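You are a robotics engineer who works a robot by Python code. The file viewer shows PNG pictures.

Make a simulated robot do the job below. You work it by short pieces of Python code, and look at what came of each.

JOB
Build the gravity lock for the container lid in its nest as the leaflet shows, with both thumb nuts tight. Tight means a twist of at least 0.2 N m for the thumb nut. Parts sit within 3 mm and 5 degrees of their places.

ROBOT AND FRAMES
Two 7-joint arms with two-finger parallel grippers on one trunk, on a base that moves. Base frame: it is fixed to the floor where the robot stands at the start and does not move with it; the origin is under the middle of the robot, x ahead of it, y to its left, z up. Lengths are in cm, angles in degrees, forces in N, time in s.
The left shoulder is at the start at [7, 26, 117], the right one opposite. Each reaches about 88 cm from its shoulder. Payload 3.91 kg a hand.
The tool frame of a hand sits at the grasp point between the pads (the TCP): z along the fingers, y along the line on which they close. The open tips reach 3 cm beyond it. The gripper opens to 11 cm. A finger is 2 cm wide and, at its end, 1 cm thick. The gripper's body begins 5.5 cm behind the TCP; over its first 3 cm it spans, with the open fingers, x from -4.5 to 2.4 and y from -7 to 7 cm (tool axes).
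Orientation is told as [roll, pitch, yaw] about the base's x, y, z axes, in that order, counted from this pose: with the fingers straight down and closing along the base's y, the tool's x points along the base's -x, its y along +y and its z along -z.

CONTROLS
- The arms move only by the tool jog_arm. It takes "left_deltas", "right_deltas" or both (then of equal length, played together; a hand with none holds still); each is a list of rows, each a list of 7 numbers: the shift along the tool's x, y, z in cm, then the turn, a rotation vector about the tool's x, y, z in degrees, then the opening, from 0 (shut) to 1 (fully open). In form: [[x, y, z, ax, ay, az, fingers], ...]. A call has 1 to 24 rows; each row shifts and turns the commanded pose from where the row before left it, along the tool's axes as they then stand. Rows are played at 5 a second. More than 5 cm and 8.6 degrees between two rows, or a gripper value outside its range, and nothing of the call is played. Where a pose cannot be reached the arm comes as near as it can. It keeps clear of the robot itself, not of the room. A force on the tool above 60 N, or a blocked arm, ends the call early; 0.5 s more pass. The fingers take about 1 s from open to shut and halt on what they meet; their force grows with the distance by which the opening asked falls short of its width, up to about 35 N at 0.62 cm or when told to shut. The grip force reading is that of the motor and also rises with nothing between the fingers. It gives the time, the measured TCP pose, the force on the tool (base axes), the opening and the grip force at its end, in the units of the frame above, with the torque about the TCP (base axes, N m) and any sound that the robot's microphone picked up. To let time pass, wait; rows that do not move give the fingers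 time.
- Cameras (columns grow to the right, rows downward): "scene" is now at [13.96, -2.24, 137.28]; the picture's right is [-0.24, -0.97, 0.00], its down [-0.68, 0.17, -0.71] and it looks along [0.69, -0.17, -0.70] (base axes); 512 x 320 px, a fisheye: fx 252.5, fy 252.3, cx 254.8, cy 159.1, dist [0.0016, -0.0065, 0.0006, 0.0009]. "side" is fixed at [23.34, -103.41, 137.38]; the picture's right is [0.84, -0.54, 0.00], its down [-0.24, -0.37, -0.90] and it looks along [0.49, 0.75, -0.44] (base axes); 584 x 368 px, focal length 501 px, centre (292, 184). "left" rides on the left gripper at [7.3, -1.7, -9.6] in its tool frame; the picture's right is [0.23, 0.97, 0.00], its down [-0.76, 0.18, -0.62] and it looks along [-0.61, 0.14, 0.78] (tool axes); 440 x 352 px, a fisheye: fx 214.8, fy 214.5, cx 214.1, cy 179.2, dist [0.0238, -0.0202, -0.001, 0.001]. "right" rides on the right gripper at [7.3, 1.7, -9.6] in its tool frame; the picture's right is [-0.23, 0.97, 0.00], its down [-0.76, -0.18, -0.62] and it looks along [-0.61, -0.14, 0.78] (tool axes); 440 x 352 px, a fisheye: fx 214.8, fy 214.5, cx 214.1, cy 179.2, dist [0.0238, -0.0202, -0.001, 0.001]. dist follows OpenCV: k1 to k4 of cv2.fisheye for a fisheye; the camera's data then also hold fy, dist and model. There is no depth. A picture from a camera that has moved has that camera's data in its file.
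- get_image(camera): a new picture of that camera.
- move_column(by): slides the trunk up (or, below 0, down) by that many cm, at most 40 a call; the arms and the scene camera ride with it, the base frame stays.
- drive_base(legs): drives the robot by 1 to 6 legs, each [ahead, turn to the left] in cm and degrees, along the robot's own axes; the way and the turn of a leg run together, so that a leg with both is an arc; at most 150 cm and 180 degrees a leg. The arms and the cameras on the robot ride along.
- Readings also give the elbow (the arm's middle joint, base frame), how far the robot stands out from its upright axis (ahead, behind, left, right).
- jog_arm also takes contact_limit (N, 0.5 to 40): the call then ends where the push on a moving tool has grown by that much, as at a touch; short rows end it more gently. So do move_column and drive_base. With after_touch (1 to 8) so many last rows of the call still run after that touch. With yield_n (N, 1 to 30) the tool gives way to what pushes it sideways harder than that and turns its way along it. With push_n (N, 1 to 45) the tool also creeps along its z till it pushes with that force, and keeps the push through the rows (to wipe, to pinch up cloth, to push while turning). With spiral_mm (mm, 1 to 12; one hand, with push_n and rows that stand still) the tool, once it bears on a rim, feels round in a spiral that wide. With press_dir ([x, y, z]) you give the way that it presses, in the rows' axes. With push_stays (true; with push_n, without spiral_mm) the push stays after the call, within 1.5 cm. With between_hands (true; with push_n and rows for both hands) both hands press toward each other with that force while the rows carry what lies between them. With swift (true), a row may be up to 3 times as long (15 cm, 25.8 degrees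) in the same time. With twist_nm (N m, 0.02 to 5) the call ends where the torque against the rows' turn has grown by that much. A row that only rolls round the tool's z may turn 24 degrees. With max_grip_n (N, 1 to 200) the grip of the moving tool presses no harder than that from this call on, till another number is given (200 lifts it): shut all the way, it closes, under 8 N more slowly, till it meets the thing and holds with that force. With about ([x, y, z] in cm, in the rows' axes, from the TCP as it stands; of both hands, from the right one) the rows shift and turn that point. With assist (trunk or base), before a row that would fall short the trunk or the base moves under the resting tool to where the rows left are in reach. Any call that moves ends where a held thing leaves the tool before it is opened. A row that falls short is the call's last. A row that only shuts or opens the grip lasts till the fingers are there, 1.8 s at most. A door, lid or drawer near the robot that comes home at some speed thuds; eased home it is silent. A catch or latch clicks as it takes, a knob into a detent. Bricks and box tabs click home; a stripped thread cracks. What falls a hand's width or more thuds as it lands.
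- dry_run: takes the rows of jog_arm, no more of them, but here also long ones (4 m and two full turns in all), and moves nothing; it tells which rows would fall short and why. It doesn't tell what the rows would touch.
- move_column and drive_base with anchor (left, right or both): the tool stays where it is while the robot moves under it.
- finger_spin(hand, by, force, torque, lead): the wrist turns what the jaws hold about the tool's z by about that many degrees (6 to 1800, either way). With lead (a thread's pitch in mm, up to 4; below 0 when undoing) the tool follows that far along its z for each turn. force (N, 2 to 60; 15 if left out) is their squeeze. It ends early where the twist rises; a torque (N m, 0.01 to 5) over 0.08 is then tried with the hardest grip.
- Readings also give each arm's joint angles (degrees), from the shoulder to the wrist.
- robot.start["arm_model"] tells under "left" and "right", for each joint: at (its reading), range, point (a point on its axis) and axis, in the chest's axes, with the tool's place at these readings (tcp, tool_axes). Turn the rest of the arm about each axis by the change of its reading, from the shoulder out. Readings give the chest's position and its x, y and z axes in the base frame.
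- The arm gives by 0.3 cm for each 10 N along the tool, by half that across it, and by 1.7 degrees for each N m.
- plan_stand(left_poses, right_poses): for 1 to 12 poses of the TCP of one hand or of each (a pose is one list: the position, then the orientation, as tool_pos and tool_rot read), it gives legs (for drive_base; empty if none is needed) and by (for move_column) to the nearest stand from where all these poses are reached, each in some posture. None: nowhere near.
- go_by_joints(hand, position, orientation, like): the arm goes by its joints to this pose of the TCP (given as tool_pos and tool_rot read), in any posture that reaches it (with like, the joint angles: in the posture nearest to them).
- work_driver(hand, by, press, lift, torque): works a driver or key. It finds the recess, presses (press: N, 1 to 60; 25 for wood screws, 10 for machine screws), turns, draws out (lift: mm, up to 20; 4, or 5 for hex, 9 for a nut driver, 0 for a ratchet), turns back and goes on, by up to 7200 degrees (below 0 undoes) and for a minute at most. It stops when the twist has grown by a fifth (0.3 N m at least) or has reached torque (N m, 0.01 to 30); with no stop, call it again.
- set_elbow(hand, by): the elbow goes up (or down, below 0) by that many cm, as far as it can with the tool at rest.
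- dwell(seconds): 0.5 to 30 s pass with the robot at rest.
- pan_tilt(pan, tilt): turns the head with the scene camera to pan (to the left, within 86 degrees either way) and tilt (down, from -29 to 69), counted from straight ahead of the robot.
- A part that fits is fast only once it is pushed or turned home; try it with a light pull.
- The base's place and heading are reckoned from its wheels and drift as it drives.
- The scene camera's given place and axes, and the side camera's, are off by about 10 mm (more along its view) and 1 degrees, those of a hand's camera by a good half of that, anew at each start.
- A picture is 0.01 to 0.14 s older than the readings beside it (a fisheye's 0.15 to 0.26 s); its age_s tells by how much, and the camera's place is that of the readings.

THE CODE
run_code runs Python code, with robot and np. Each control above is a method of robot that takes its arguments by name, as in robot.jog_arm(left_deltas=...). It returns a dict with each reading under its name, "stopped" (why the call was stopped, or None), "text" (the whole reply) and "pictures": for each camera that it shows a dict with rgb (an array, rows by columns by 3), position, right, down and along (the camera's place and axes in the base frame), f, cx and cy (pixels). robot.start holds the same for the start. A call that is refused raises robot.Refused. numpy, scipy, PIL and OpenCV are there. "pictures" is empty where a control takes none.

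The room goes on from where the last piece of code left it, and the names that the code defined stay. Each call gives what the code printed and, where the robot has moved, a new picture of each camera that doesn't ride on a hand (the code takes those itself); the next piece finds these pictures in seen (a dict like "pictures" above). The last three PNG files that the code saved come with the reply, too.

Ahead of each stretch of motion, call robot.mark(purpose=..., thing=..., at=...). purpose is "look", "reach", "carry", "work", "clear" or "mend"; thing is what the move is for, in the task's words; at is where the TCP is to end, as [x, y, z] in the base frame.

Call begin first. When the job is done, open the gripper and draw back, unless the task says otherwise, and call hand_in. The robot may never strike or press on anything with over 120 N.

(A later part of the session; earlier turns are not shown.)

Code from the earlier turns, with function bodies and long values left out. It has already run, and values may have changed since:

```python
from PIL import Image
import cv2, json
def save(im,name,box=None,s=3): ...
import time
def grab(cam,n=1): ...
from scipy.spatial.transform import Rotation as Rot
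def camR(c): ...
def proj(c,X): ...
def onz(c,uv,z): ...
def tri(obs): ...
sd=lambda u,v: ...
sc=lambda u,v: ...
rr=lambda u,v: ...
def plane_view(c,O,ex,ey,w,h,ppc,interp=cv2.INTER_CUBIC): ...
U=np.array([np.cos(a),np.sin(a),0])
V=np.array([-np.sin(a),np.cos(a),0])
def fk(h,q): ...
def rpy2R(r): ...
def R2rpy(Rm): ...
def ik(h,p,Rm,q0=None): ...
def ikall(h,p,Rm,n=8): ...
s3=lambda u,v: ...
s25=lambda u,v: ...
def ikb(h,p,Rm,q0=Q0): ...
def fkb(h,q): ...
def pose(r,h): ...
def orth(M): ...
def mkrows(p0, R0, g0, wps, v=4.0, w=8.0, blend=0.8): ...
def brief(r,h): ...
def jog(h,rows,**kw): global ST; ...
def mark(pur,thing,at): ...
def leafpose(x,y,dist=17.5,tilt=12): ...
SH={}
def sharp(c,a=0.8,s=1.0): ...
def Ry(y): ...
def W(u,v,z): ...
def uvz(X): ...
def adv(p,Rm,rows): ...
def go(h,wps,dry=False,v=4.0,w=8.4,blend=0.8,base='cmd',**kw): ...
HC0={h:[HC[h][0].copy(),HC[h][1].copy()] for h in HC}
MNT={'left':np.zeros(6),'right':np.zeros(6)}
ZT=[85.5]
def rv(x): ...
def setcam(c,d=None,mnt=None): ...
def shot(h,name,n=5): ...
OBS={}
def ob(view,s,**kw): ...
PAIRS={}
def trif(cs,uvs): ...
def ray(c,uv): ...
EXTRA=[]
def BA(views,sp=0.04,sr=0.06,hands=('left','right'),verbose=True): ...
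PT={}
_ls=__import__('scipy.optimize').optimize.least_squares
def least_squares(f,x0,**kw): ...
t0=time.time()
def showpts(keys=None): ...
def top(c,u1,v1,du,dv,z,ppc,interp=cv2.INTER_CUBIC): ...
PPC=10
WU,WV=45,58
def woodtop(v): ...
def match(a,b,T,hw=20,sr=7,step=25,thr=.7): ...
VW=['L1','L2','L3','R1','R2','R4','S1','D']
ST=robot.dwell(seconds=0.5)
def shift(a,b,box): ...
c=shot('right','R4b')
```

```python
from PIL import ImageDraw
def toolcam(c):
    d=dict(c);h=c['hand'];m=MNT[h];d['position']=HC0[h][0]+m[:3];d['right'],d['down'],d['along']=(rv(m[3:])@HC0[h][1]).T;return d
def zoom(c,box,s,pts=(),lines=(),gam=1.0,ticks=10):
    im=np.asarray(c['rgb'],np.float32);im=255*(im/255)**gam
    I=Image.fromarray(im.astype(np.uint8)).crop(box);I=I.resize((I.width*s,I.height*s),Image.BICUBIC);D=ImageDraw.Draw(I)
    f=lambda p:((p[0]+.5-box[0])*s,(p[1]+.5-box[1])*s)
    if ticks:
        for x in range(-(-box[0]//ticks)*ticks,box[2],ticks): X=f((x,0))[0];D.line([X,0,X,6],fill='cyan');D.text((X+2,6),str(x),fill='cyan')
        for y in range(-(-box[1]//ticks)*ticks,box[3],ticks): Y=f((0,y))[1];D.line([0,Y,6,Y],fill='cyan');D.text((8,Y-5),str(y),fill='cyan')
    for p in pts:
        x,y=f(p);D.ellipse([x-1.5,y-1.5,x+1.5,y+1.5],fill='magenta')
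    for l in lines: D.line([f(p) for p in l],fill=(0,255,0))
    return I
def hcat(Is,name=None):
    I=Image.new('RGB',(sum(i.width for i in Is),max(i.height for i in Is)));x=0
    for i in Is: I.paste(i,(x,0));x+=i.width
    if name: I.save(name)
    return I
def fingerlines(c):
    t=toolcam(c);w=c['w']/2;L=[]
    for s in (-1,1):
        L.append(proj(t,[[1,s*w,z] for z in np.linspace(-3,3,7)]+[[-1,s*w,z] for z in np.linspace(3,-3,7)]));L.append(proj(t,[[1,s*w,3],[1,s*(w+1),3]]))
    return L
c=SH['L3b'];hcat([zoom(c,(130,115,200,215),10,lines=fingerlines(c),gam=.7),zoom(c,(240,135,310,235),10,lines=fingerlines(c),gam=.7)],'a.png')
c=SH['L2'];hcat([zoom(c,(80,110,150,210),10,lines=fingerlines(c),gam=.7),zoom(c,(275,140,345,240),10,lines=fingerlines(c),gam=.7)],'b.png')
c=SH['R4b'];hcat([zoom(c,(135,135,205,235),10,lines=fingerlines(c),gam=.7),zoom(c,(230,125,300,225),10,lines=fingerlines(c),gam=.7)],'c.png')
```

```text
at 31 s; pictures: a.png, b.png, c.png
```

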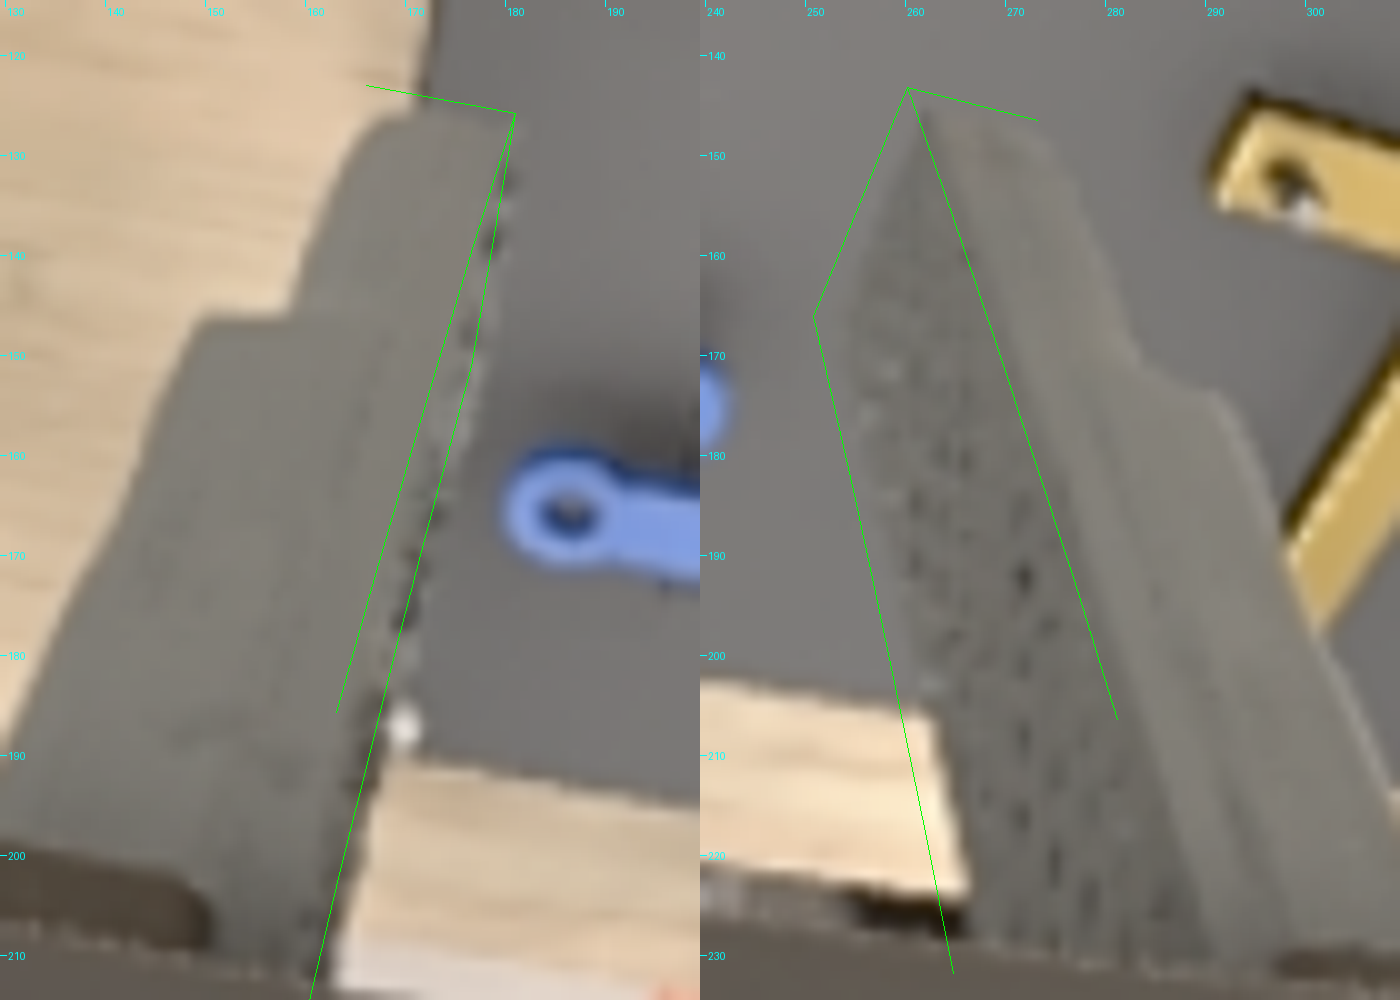

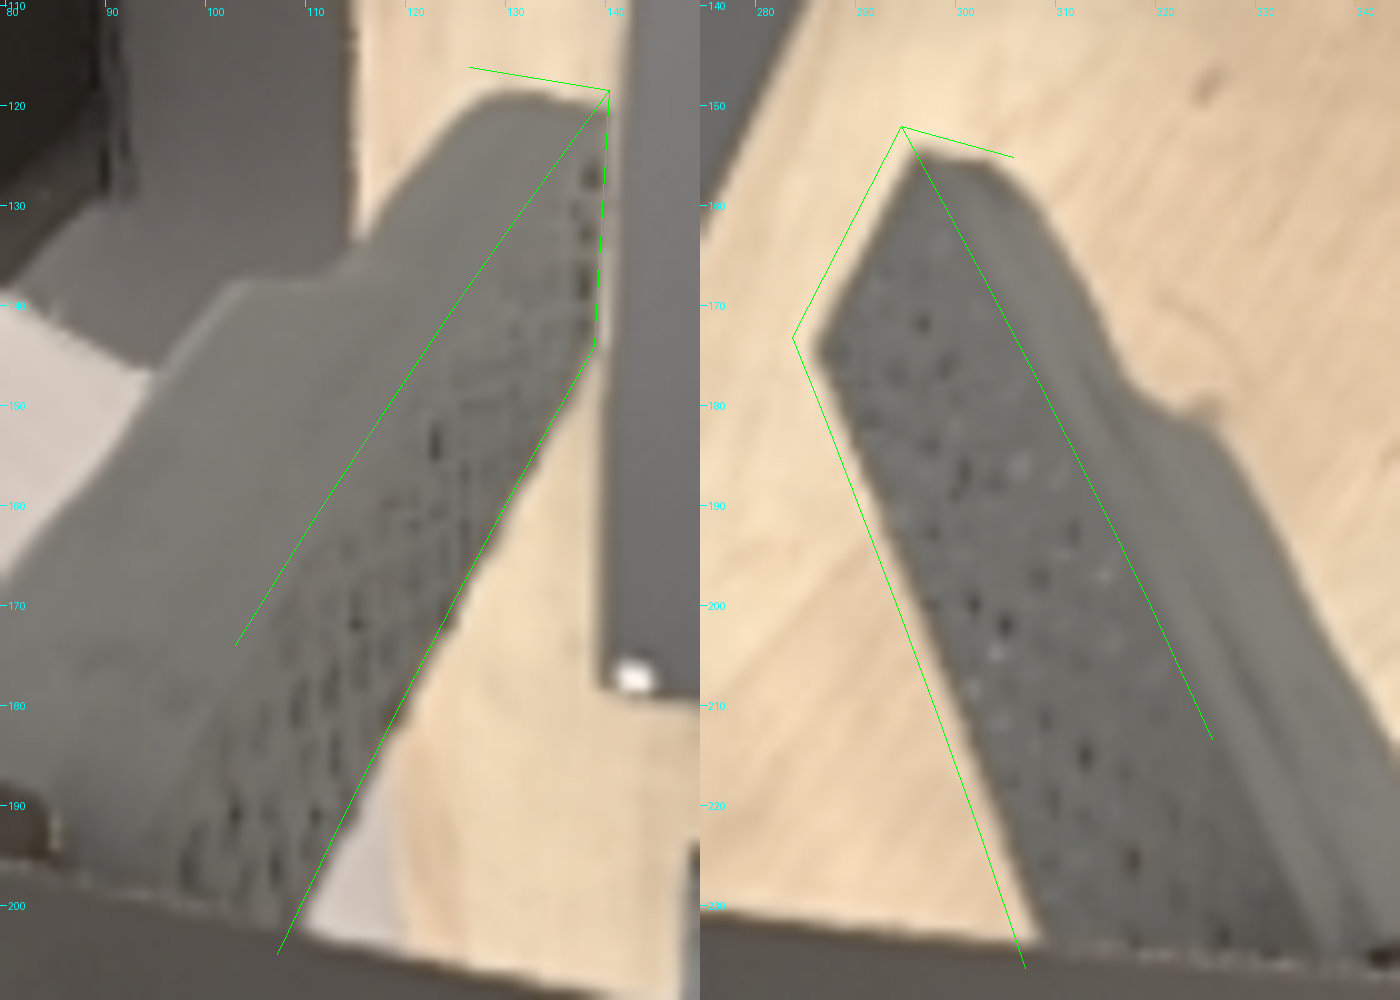

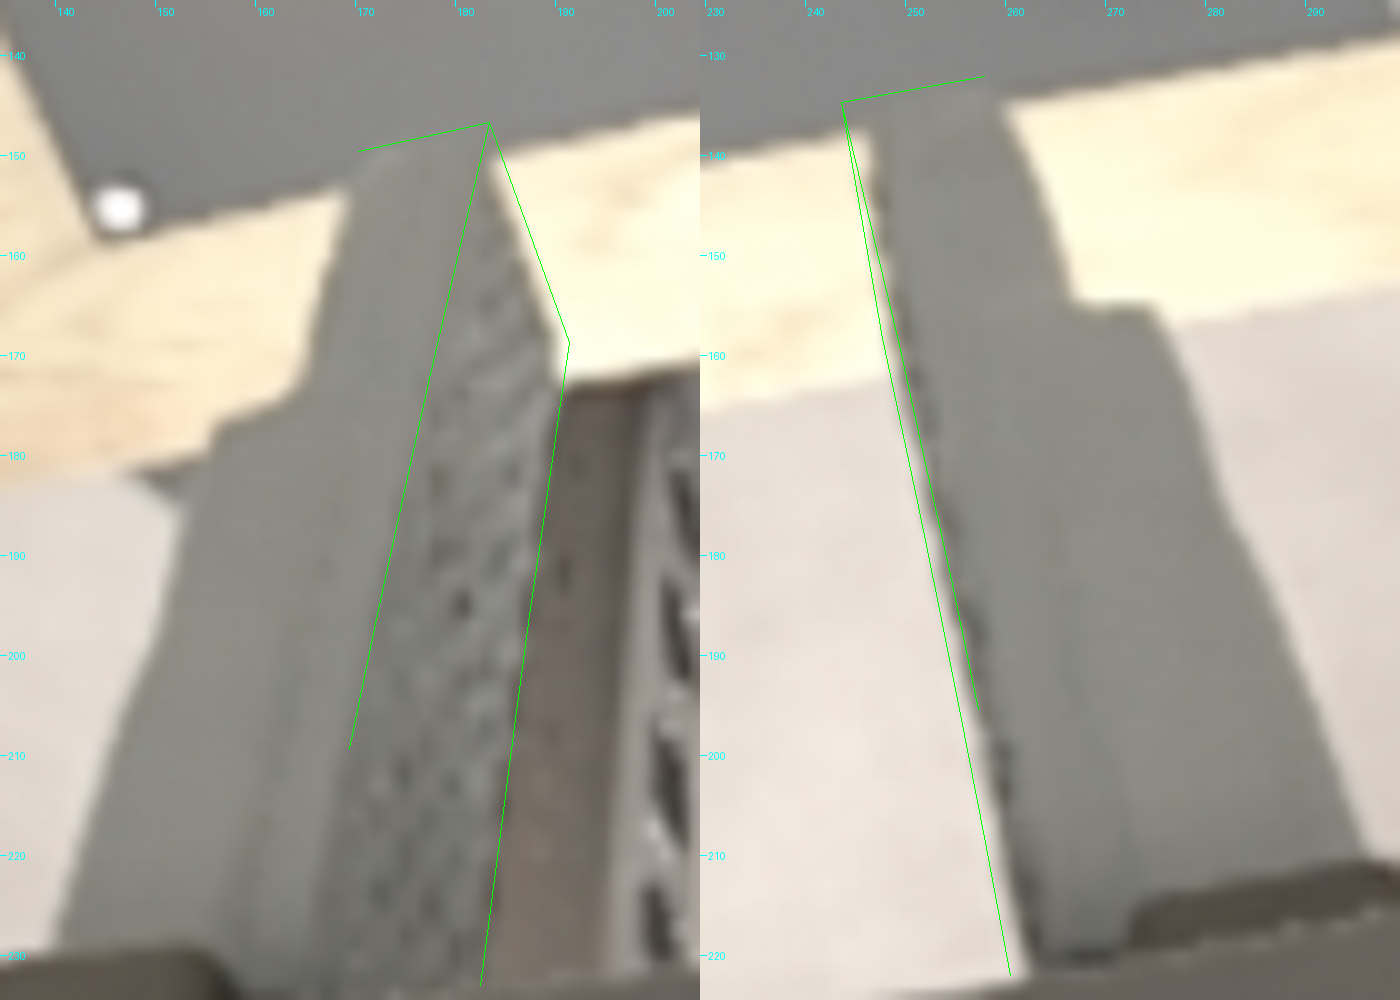

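```python
c=SH['R1'];hcat([zoom(c,(100,150,170,250),10,lines=fingerlines(c),gam=.7),zoom(c,(280,115,350,215),10,lines=fingerlines(c),gam=.7)],'a.png')
c=SH['R3'];hcat([zoom(c,(100,150,170,250),10,lines=fingerlines(c),gam=1),zoom(c,(280,115,350,215),10,lines=fingerlines(c),gam=1)],'b.png')
```

```text
at 31 s; pictures: a.png, b.png
```

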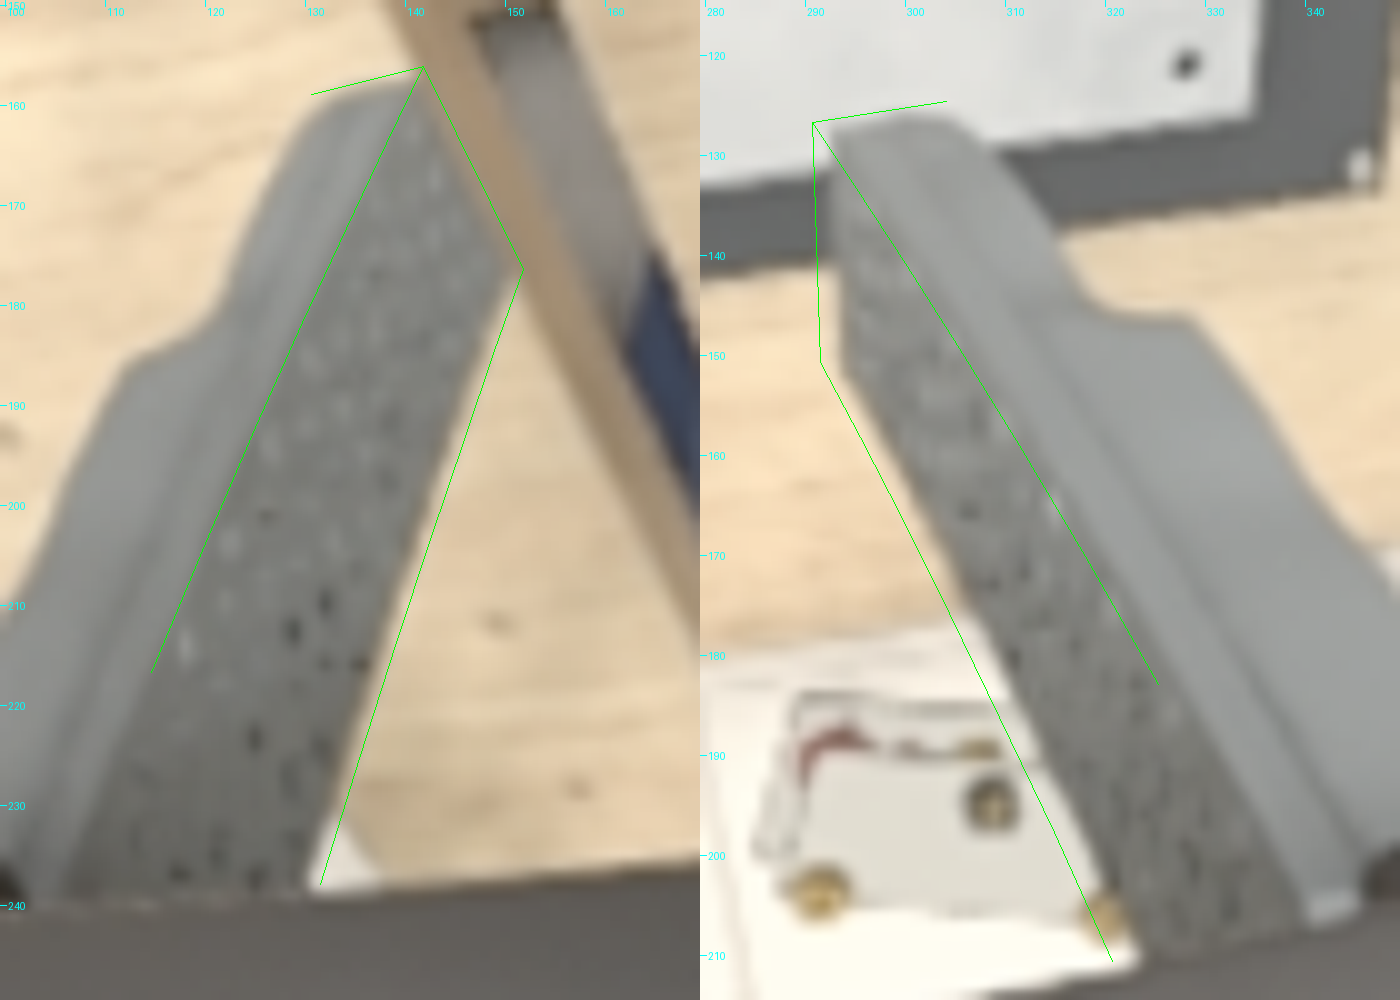

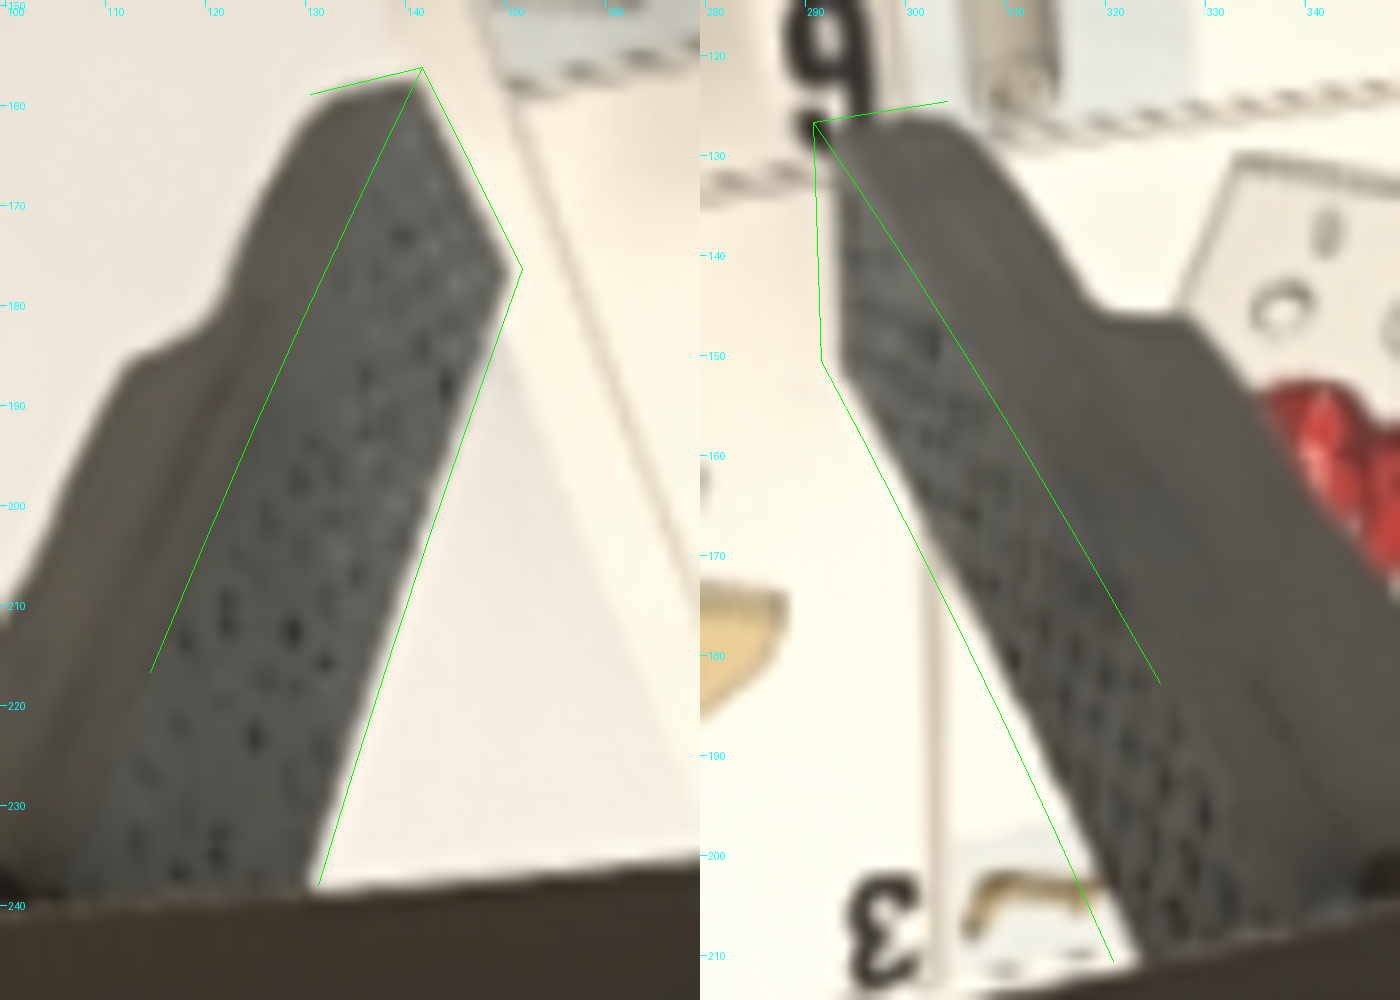

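```python
FC={'left':[(11.01,-1,1,(140.3,119.9)),(11.01,-1,-1,(139.3,144.7)),(11.01,1,1,(295.9,154.1)),(11.01,1,-1,(285.6,174.3))],
    'right':[(11.02,-1,1,(141.0,157.0)),(11.02,-1,-1,(150.5,176.8)),(11.02,1,1,(292.5,127.3)),(11.02,1,-1,(293.5,151.3))]}
FE={'left':[(11.01,-1,(110,201.5)),(11.01,1,(308.8,233)),(5.49,1,(266.4,223.5)),(5.49,1,(262.8,206.5)),(5.49,-1,(163,213)),(5.49,-1,(167.6,191))],
    'right':[(11.02,-1,(130.3,238)),(11.02,1,(323.5,210.5)),(4.31,1,(262.3,221)),(4.31,1,(249,162)),(4.31,-1,(190,171))]}
def fres():
    out=[]
    for h in FC:
        t=toolcam(SH['L1' if h=='left' else 'R1'])
        for w,s,x,uv in FC[h]: out+=list((proj(t,[x*.98,s*(w/2+.08),3])[0]-uv)/.4)
        for w,s,uv in FE[h]:
            d=ray(t,uv)[0];k=(-1-t['position'][0])/d[0];out.append((t['position'][1]+k*d[1]-s*(w/2+.08))/.035)
    return np.array(out)
EXTRA[:]=[fres]
import inspect
def BA(views,sp=0.05,sr=0.08,hands=('left','right'),verbose=True,fixed=()):
    x0=np.r_[np.concatenate([MNT[h] for h in hands]+[[]]),ZT,np.concatenate([SH[v].get('d',np.zeros(6)) for v in views])];nh=6*len(hands);allv=list(views)+list(fixed)
    def f(x):
        res=[np.array([(x[nh]-85)/.5])]
        for i,h in enumerate(hands): MNT[h]=x[6*i:6*i+6].copy();res.append(MNT[h]/np.array([.5,.5,.5,.6,.6,.6]))
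        ZT[0]=x[nh]
        for i,v in enumerate(views):
            c=SH[v];c['d']=x[nh+1+6*i:nh+7+6*i].copy();setcam(c)
            res.append(c['d']/(np.array([sp]*3+[sr]*3)*c.get('loose',1) if c['hand'] else 1.5))
        for k,o in OBS.items():
            vs=[v for v in o if v in allv]
            if len(vs)<2: continue
            X=trif([SH[v] for v in vs],[o[v] for v in vs]);PT[k]=X
            for v in vs: res.append((proj(SH[v],X)[0]-o[v])/0.3)
        for (a,b),(ua,ub,Wm) in PAIRS.items():
            if a in allv and b in allv:
                e=(onz(SH[a],ua,ZT[0])-onz(SH[b],ub,ZT[0]))[:,:2];res.append(np.einsum('nij,nj->ni',Wm,e).ravel()*.7)
        for fn in EXTRA: res.append(fn())
        return np.concatenate(res)
    s=least_squares(f,x0,loss='soft_l1',f_scale=2,max_nfev=6);f(s.x)
    for c in SH.values(): setcam(c)
    if verbose:
        sd_=np.sqrt(np.diag(np.linalg.inv(s.jac.T@s.jac)))
        print('rms',np.sqrt(np.mean(s.fun**2)),len(s.fun),'ZT',ZT,sd_[nh])
        for i,h in enumerate(hands): print(h,MNT[h],'sd',sd_[6*i:6*i+6])
        for v in views: print('  ',v,SH[v]['d'])
SH['L2']['loose']=8;SH['R2']['loose']=4
BA(VW);print(fres());showpts()
def topg(c,u0,v0,du,dv,z,ppc=80,gam=1.,circ=(),grid=1):
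    # top view centred on (u0,v0); up = +u, left = +v
    u1,v1=u0+du/2,v0+dv/2;im=255*(top(c,u1,v1,du,dv,z,ppc)/255)**gam;I=Image.fromarray(im.astype(np.uint8));D=ImageDraw.Draw(I)
    us=np.arange(np.ceil(u1-du),u1,grid);vs=np.arange(np.ceil(v1-dv),v1,grid)
    for u in us: D.text((2,(u1-u)*ppc-5),'%g'%u,fill='cyan')
    for v in vs: D.text(((v1-v)*ppc-5,2),'%g'%v,fill='cyan')
    for u in us:
        for v in vs:
            x,y=(v1-v)*ppc,(u1-u)*ppc;D.line([x-2,y,x+2,y],fill='cyan');D.line([x,y-2,x,y+2],fill='cyan')
    for cc in circ:
        t=np.linspace(0,2*np.pi,41);zz=cc[3] if len(cc)>3 else z
        X=W(cc[0],cc[1],zz)+cc[2]*(np.outer(np.cos(t),U)+np.outer(np.sin(t),V));X=c['position']+(X-c['position'])*(z-c['position'][2])/(zz-c['position'][2]);q=uvz(X)
        D.line([((v1-b)*ppc,(u1-a)*ppc) for a,b,_ in q],fill=(0,255,0))
    return I
hcat([topg(SH[v],6,36,8,8,86.3,65) for v in ('L1','L2','L3')],'a.png')
```

```text
rms 0.5646101280037408 2654 ZT [np.float64(84.9001259665439)] 0.04509624795419439
left [ 0.033 -0.429 -0.231 -0.063 -0.317 -0.435] sd [0.023 0.021 0.034 0.059 0.068 0.068]
right [ 0.76   0.053 -0.356  0.422 -0.668 -0.144] sd [0.024 0.021 0.032 0.056 0.065 0.065]
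   L1 [-0.049  0.067 -0.007 -0.041  0.023 -0.027]
   L2 [ 0.076 -0.44  -0.218 -0.838 -0.143  0.   ]
   L3 [ 0.044 -0.158 -0.01   0.034  0.048  0.07 ]
   R1 [ 0.013  0.016  0.032  0.005 -0.02  -0.001]
   R2 [-0.085  0.02  -0.122 -0.098 -0.098  0.119]
   R4 [-0.004  0.02  -0.001 -0.004  0.002 -0.044]
   S1 [-0.161 -1.493 -0.139  1.045  0.134  0.044]
   D [-0.5   -0.402 -0.327 -0.149  0.329  0.137]
[ 1.211 -0.173 -0.144  0.449  1.892 -0.647  0.677  0.287  0.042  1.715  0.786  1.032  1.817  0.977 -0.745  0.387  0.363  0.488  0.201 -0.376 -0.606 -1.337
 -0.15   1.226  0.139 -1.722 -0.475]
LtFL [-9.528 40.837 85.857] [0.5 0.4 0.6 0.3]
LtFR [-9.451 16.764 85.876] [0.6 0.5 0.5 0.3 0.3 0.4]
LtBR [12.669 16.716 85.897] [0.3 0.3 0.6 0.4 0.6]
LtBL [12.68 40.95 85.8 ] [0.4 0.4 0.3 0. ]
nFL [-7.476 10.938 86.193] [0.6 0.5 0.6 0.7 0.5]
nBL [ 6.727 10.925 86.254] [0.1 0.5 0.3 0.3]
bL [-4.458 39.005 86.955] [0.1 0.1 0.1]
bR [-4.438 32.548 86.909] [0.1 0.1 0.2]
hh [ 0.651 21.791 86.341] [0.3 0.1 0.1]
rh [ 7.834 37.179 86.194] [0.1 0.3 0.2]
rw [ 4.526 37.396 87.232] [0.4 0.2 0.4]
gr [ 8.286 18.782 86.989] [0.2 0.2 0.1 0.1]
rp [ 7.5   33.198 87.303] [0.2 0.2]
nFR [ -7.419 -11.239  86.259] [0.3 0.1 0.3 0.4]
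nBR [  6.805 -11.185  86.276] [0.6 0.1 0.4 0.6]
RtFL [ -9.358 -17.004  85.849] [0.3 0.4 0.4 0.2]
RtFR [ -9.315 -41.193  85.86 ] [0.3 0.3 0.3 0.3]
RtBL [ 12.864 -16.89   85.806] [0.2 0.8 0.2 0.3]
RtBR [ 12.903 -41.152  85.838] [0.3 0.4 0.2]
n1 [ -4.228 -22.027  86.918] [0.5 0.2 0.2]
n2 [ -5.943 -36.131  86.967] [0.4 0.2 0.3]
s1 [ -3.233 -29.751  88.225] [0.5 0.2 0.3]
s2 [ -2.05  -35.756  88.231] [0.5 0.3 0.3]
cL [  9.028 -22.497  87.166] [0.5 0.2 0.2]
cR [  8.937 -35.721  87.253] [0.1 0.1]
at 31 s; pictures: a.png
```

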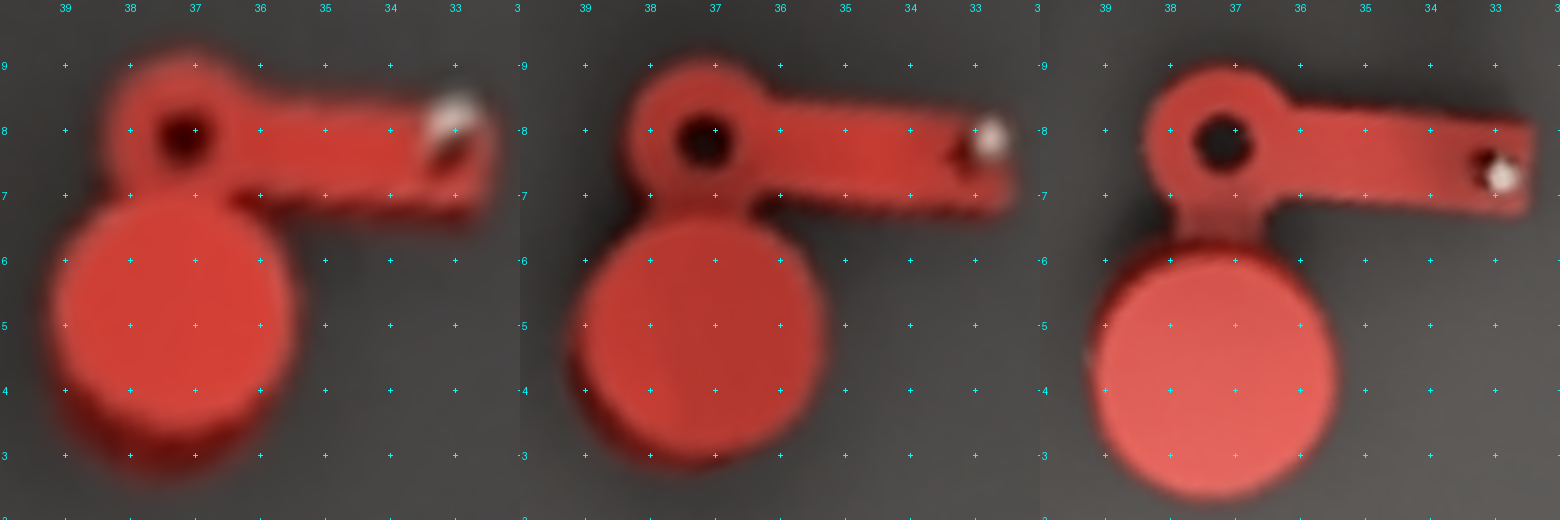

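```python
zoom(SH['D'],(200,172,310,244),14).save('a.png')
hcat([topg(SH['R4'],0,0,14,22,86.4,68)],'b.png')
hcat([topg(SH['S1'],0,0,14,22,86.4,68)],'c.png')
```

```text
at 31 s; pictures: a.png, b.png, c.png
```

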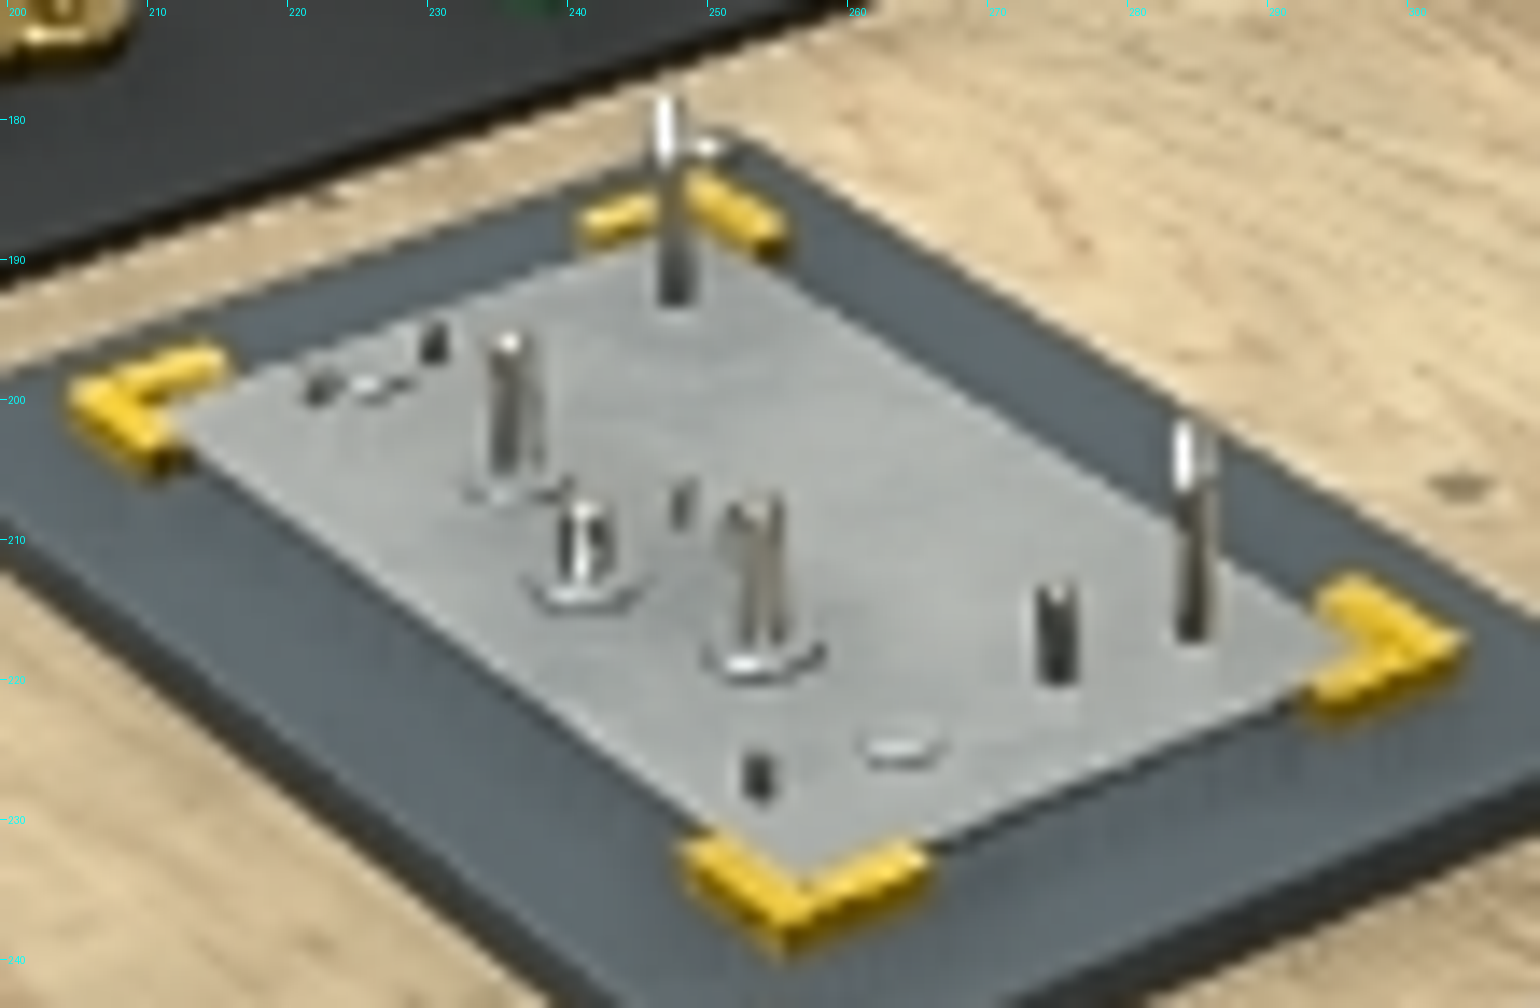

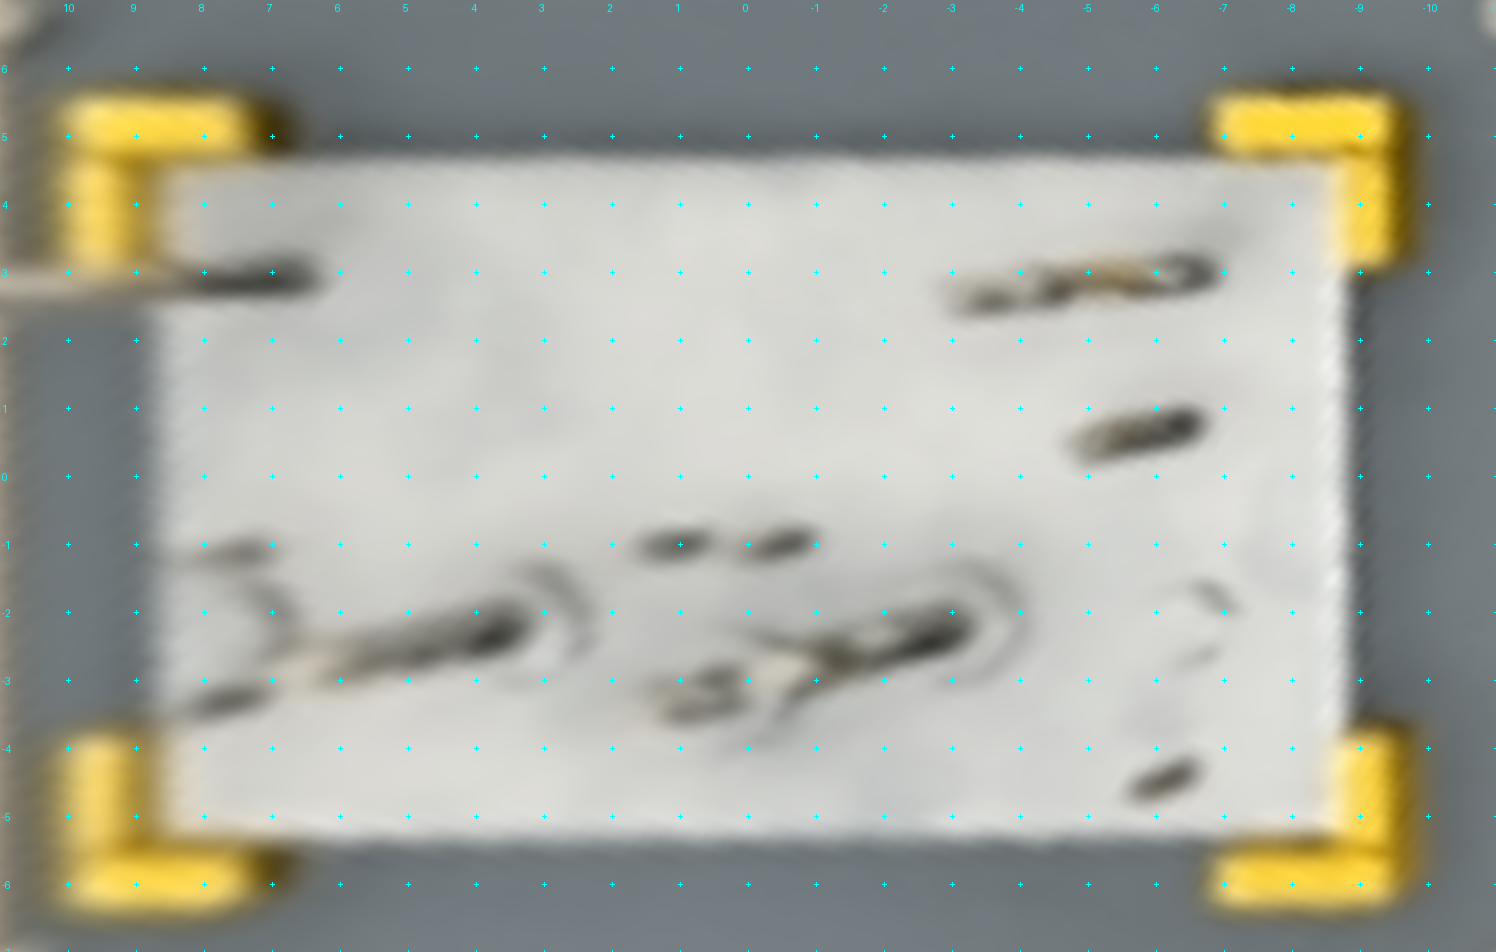

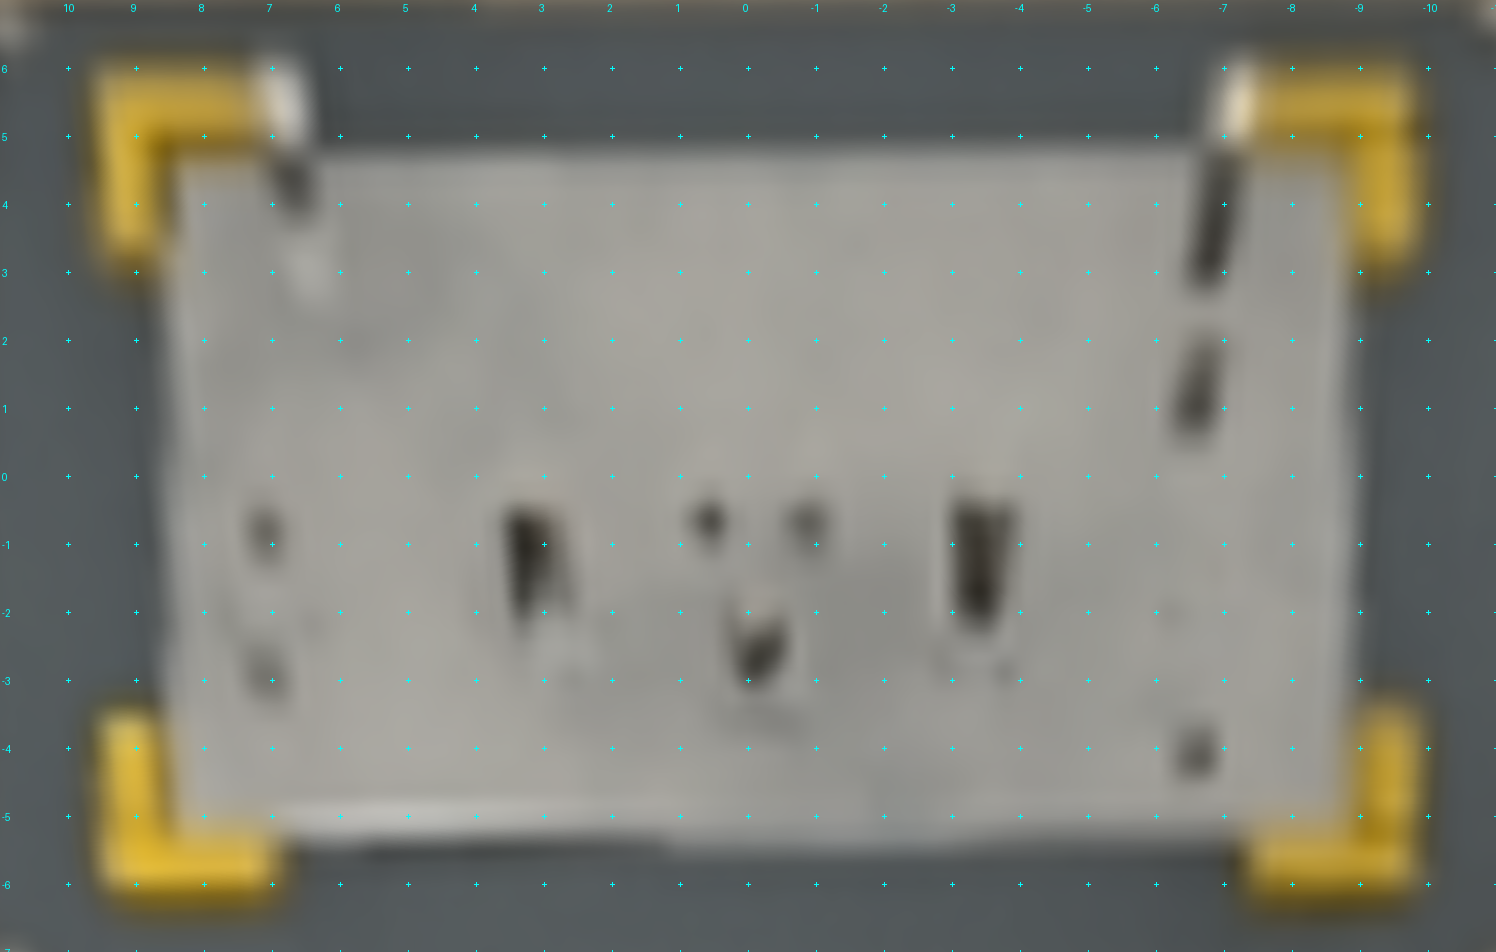

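```python
z14=lambda x,y:(200+x/14-.5,172+y/14-.5)
def hgt(c,uv,u,v):
    d=ray(c,uv)[0];p=c['position'];t=((W(u,v,0)-p)[:2]@d[:2])/(d[:2]@d[:2]);return (p+t*d)[2]
for n,b,t,zb in [('studL',(675,298),(668,97),86.4),('studR',(1191,634),(1195,425),86.4),('green',(1057,676),(1057,588),86.4),('redpin',(763,648),(757,505),86.6),('hookpin',(518,478),(510,343),86.6),('key',(587,582),(586,510),86.6),('stopW',(760,795),(759,757),86.4),('keystopR',(684,526),(683,487),86.4),('hstopB',(434,360),(433,326),86.4),('hstopF',(318,402),(317,370),86.4),('padW',(900,745),(900,745),86.6),('padH',(370,380),(370,380),86.6)]:
    X=uvz(onz(SH['D'],z14(*b),zb));print(n,X,hgt(SH['D'],z14(*t),X[0],X[1]))
hcat([topg(SH['D'],0,0,14,22,86.4,68)],'a.png')
```

```text
studL [ 3.054  6.696 86.4  ] 89.8872721700647
studR [ 3.039 -6.558 86.4  ] 89.79699370785832
green [ 0.844 -6.308 86.4  ] 87.83224883428883
redpin [-2.152 -3.356 86.6  ] 88.9220560730021
hookpin [-2.182  3.016 86.6  ] 88.86373864450141
key [-3.076 -0.22  86.6  ] 87.78660212926327
stopW [-4.248 -6.335 86.4  ] 87.00812565550711
keystopR [-0.874  0.576 86.4  ] 87.05436285738296
hstopB [-0.985  7.291 86.4  ] 86.98861535540993
hstopF [-3.084  7.235 86.4  ] 86.94909096110774
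padW [-2.166 -6.729 86.6  ] 86.6
padH [-2.282  7.021 86.6  ] 86.6
at 31 s; pictures: a.png
```

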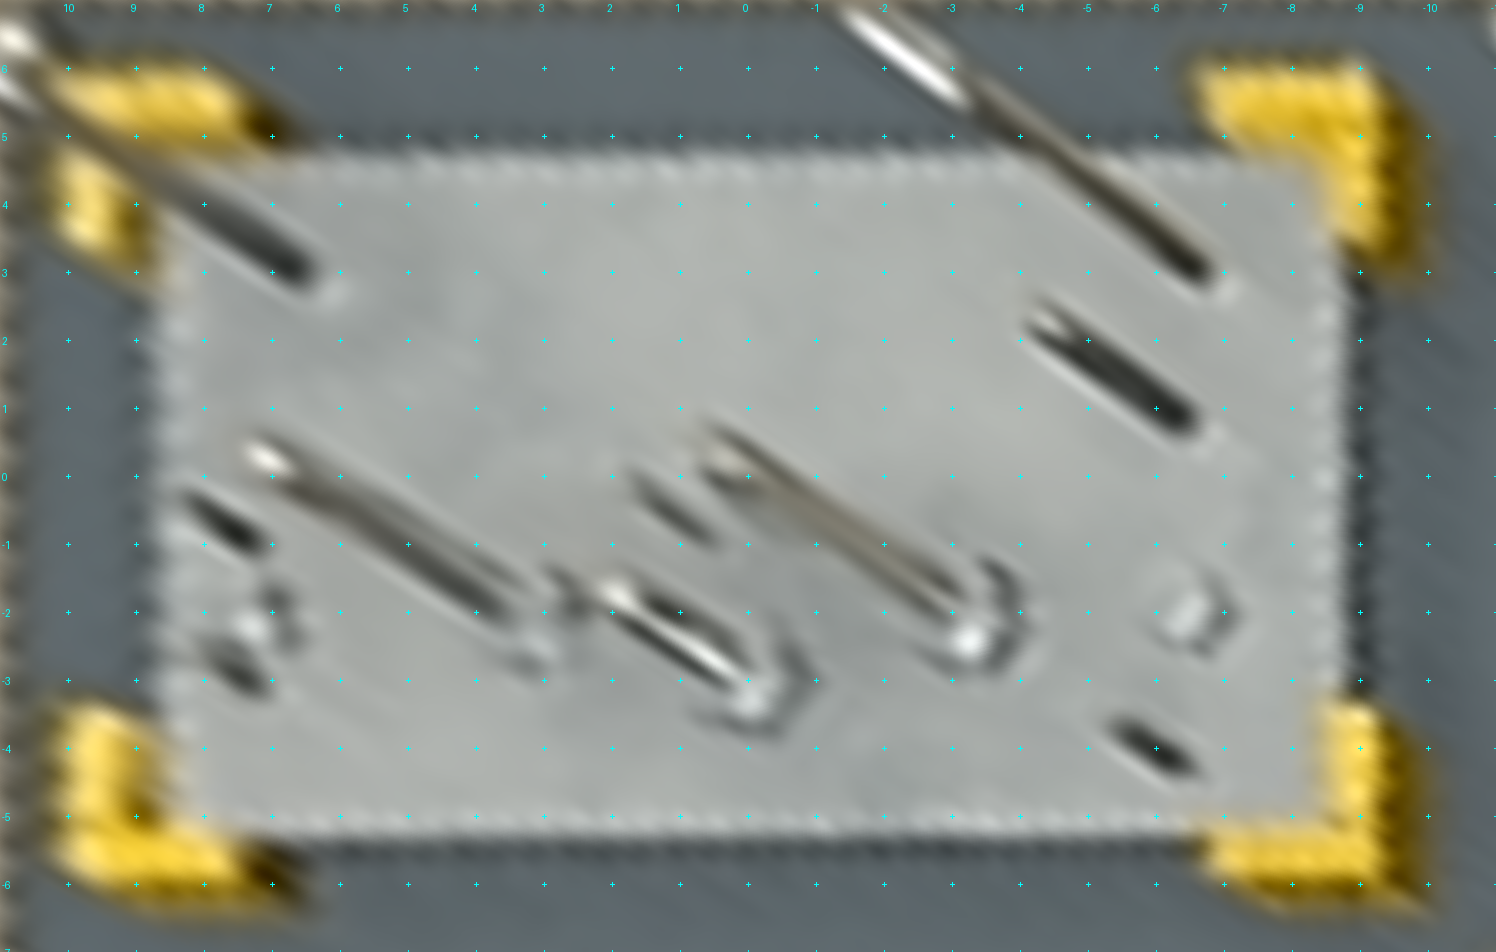

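```python
go('left',[(W(4.5,37.5,91.5),Ry(-217.3),0.47)],v=2.5)
c=shot('left','L4');save(c,'a.png',None,3)
hcat([topg(c,6,36,8,8,86.35,90,circ=[(7.834,37.179,.45),(7.834,37.179,1.15)]),topg(c,6,36,8,8,87.23,90,circ=[(4.526,37.396,1.8),(7.5,33.2,.25)])],'b.png')
```

```text
t 32.4 left pos [65.79, 13.74, 91.55] rot [-0.1, -0.3, 148.2] F [0.1, -0.3, 0.0] T [-0.02, 0.0, -0.01] w 5.2 gf 0.0 q [110.9, 41.3, -125.1, 96.4, -67.8, 13.1, -75.8] chest z 116.98 stopped: None
    left joints allow a turn about the tool's z of : [100.0, -250.0]
   uvz [ 4.528 37.38  91.55 ] meas-cmd [ 0.039 -0.117  0.05 ] [0.243 0.202 0.1  ]
at 32 s; pictures: scene, side, a.png, b.png
```

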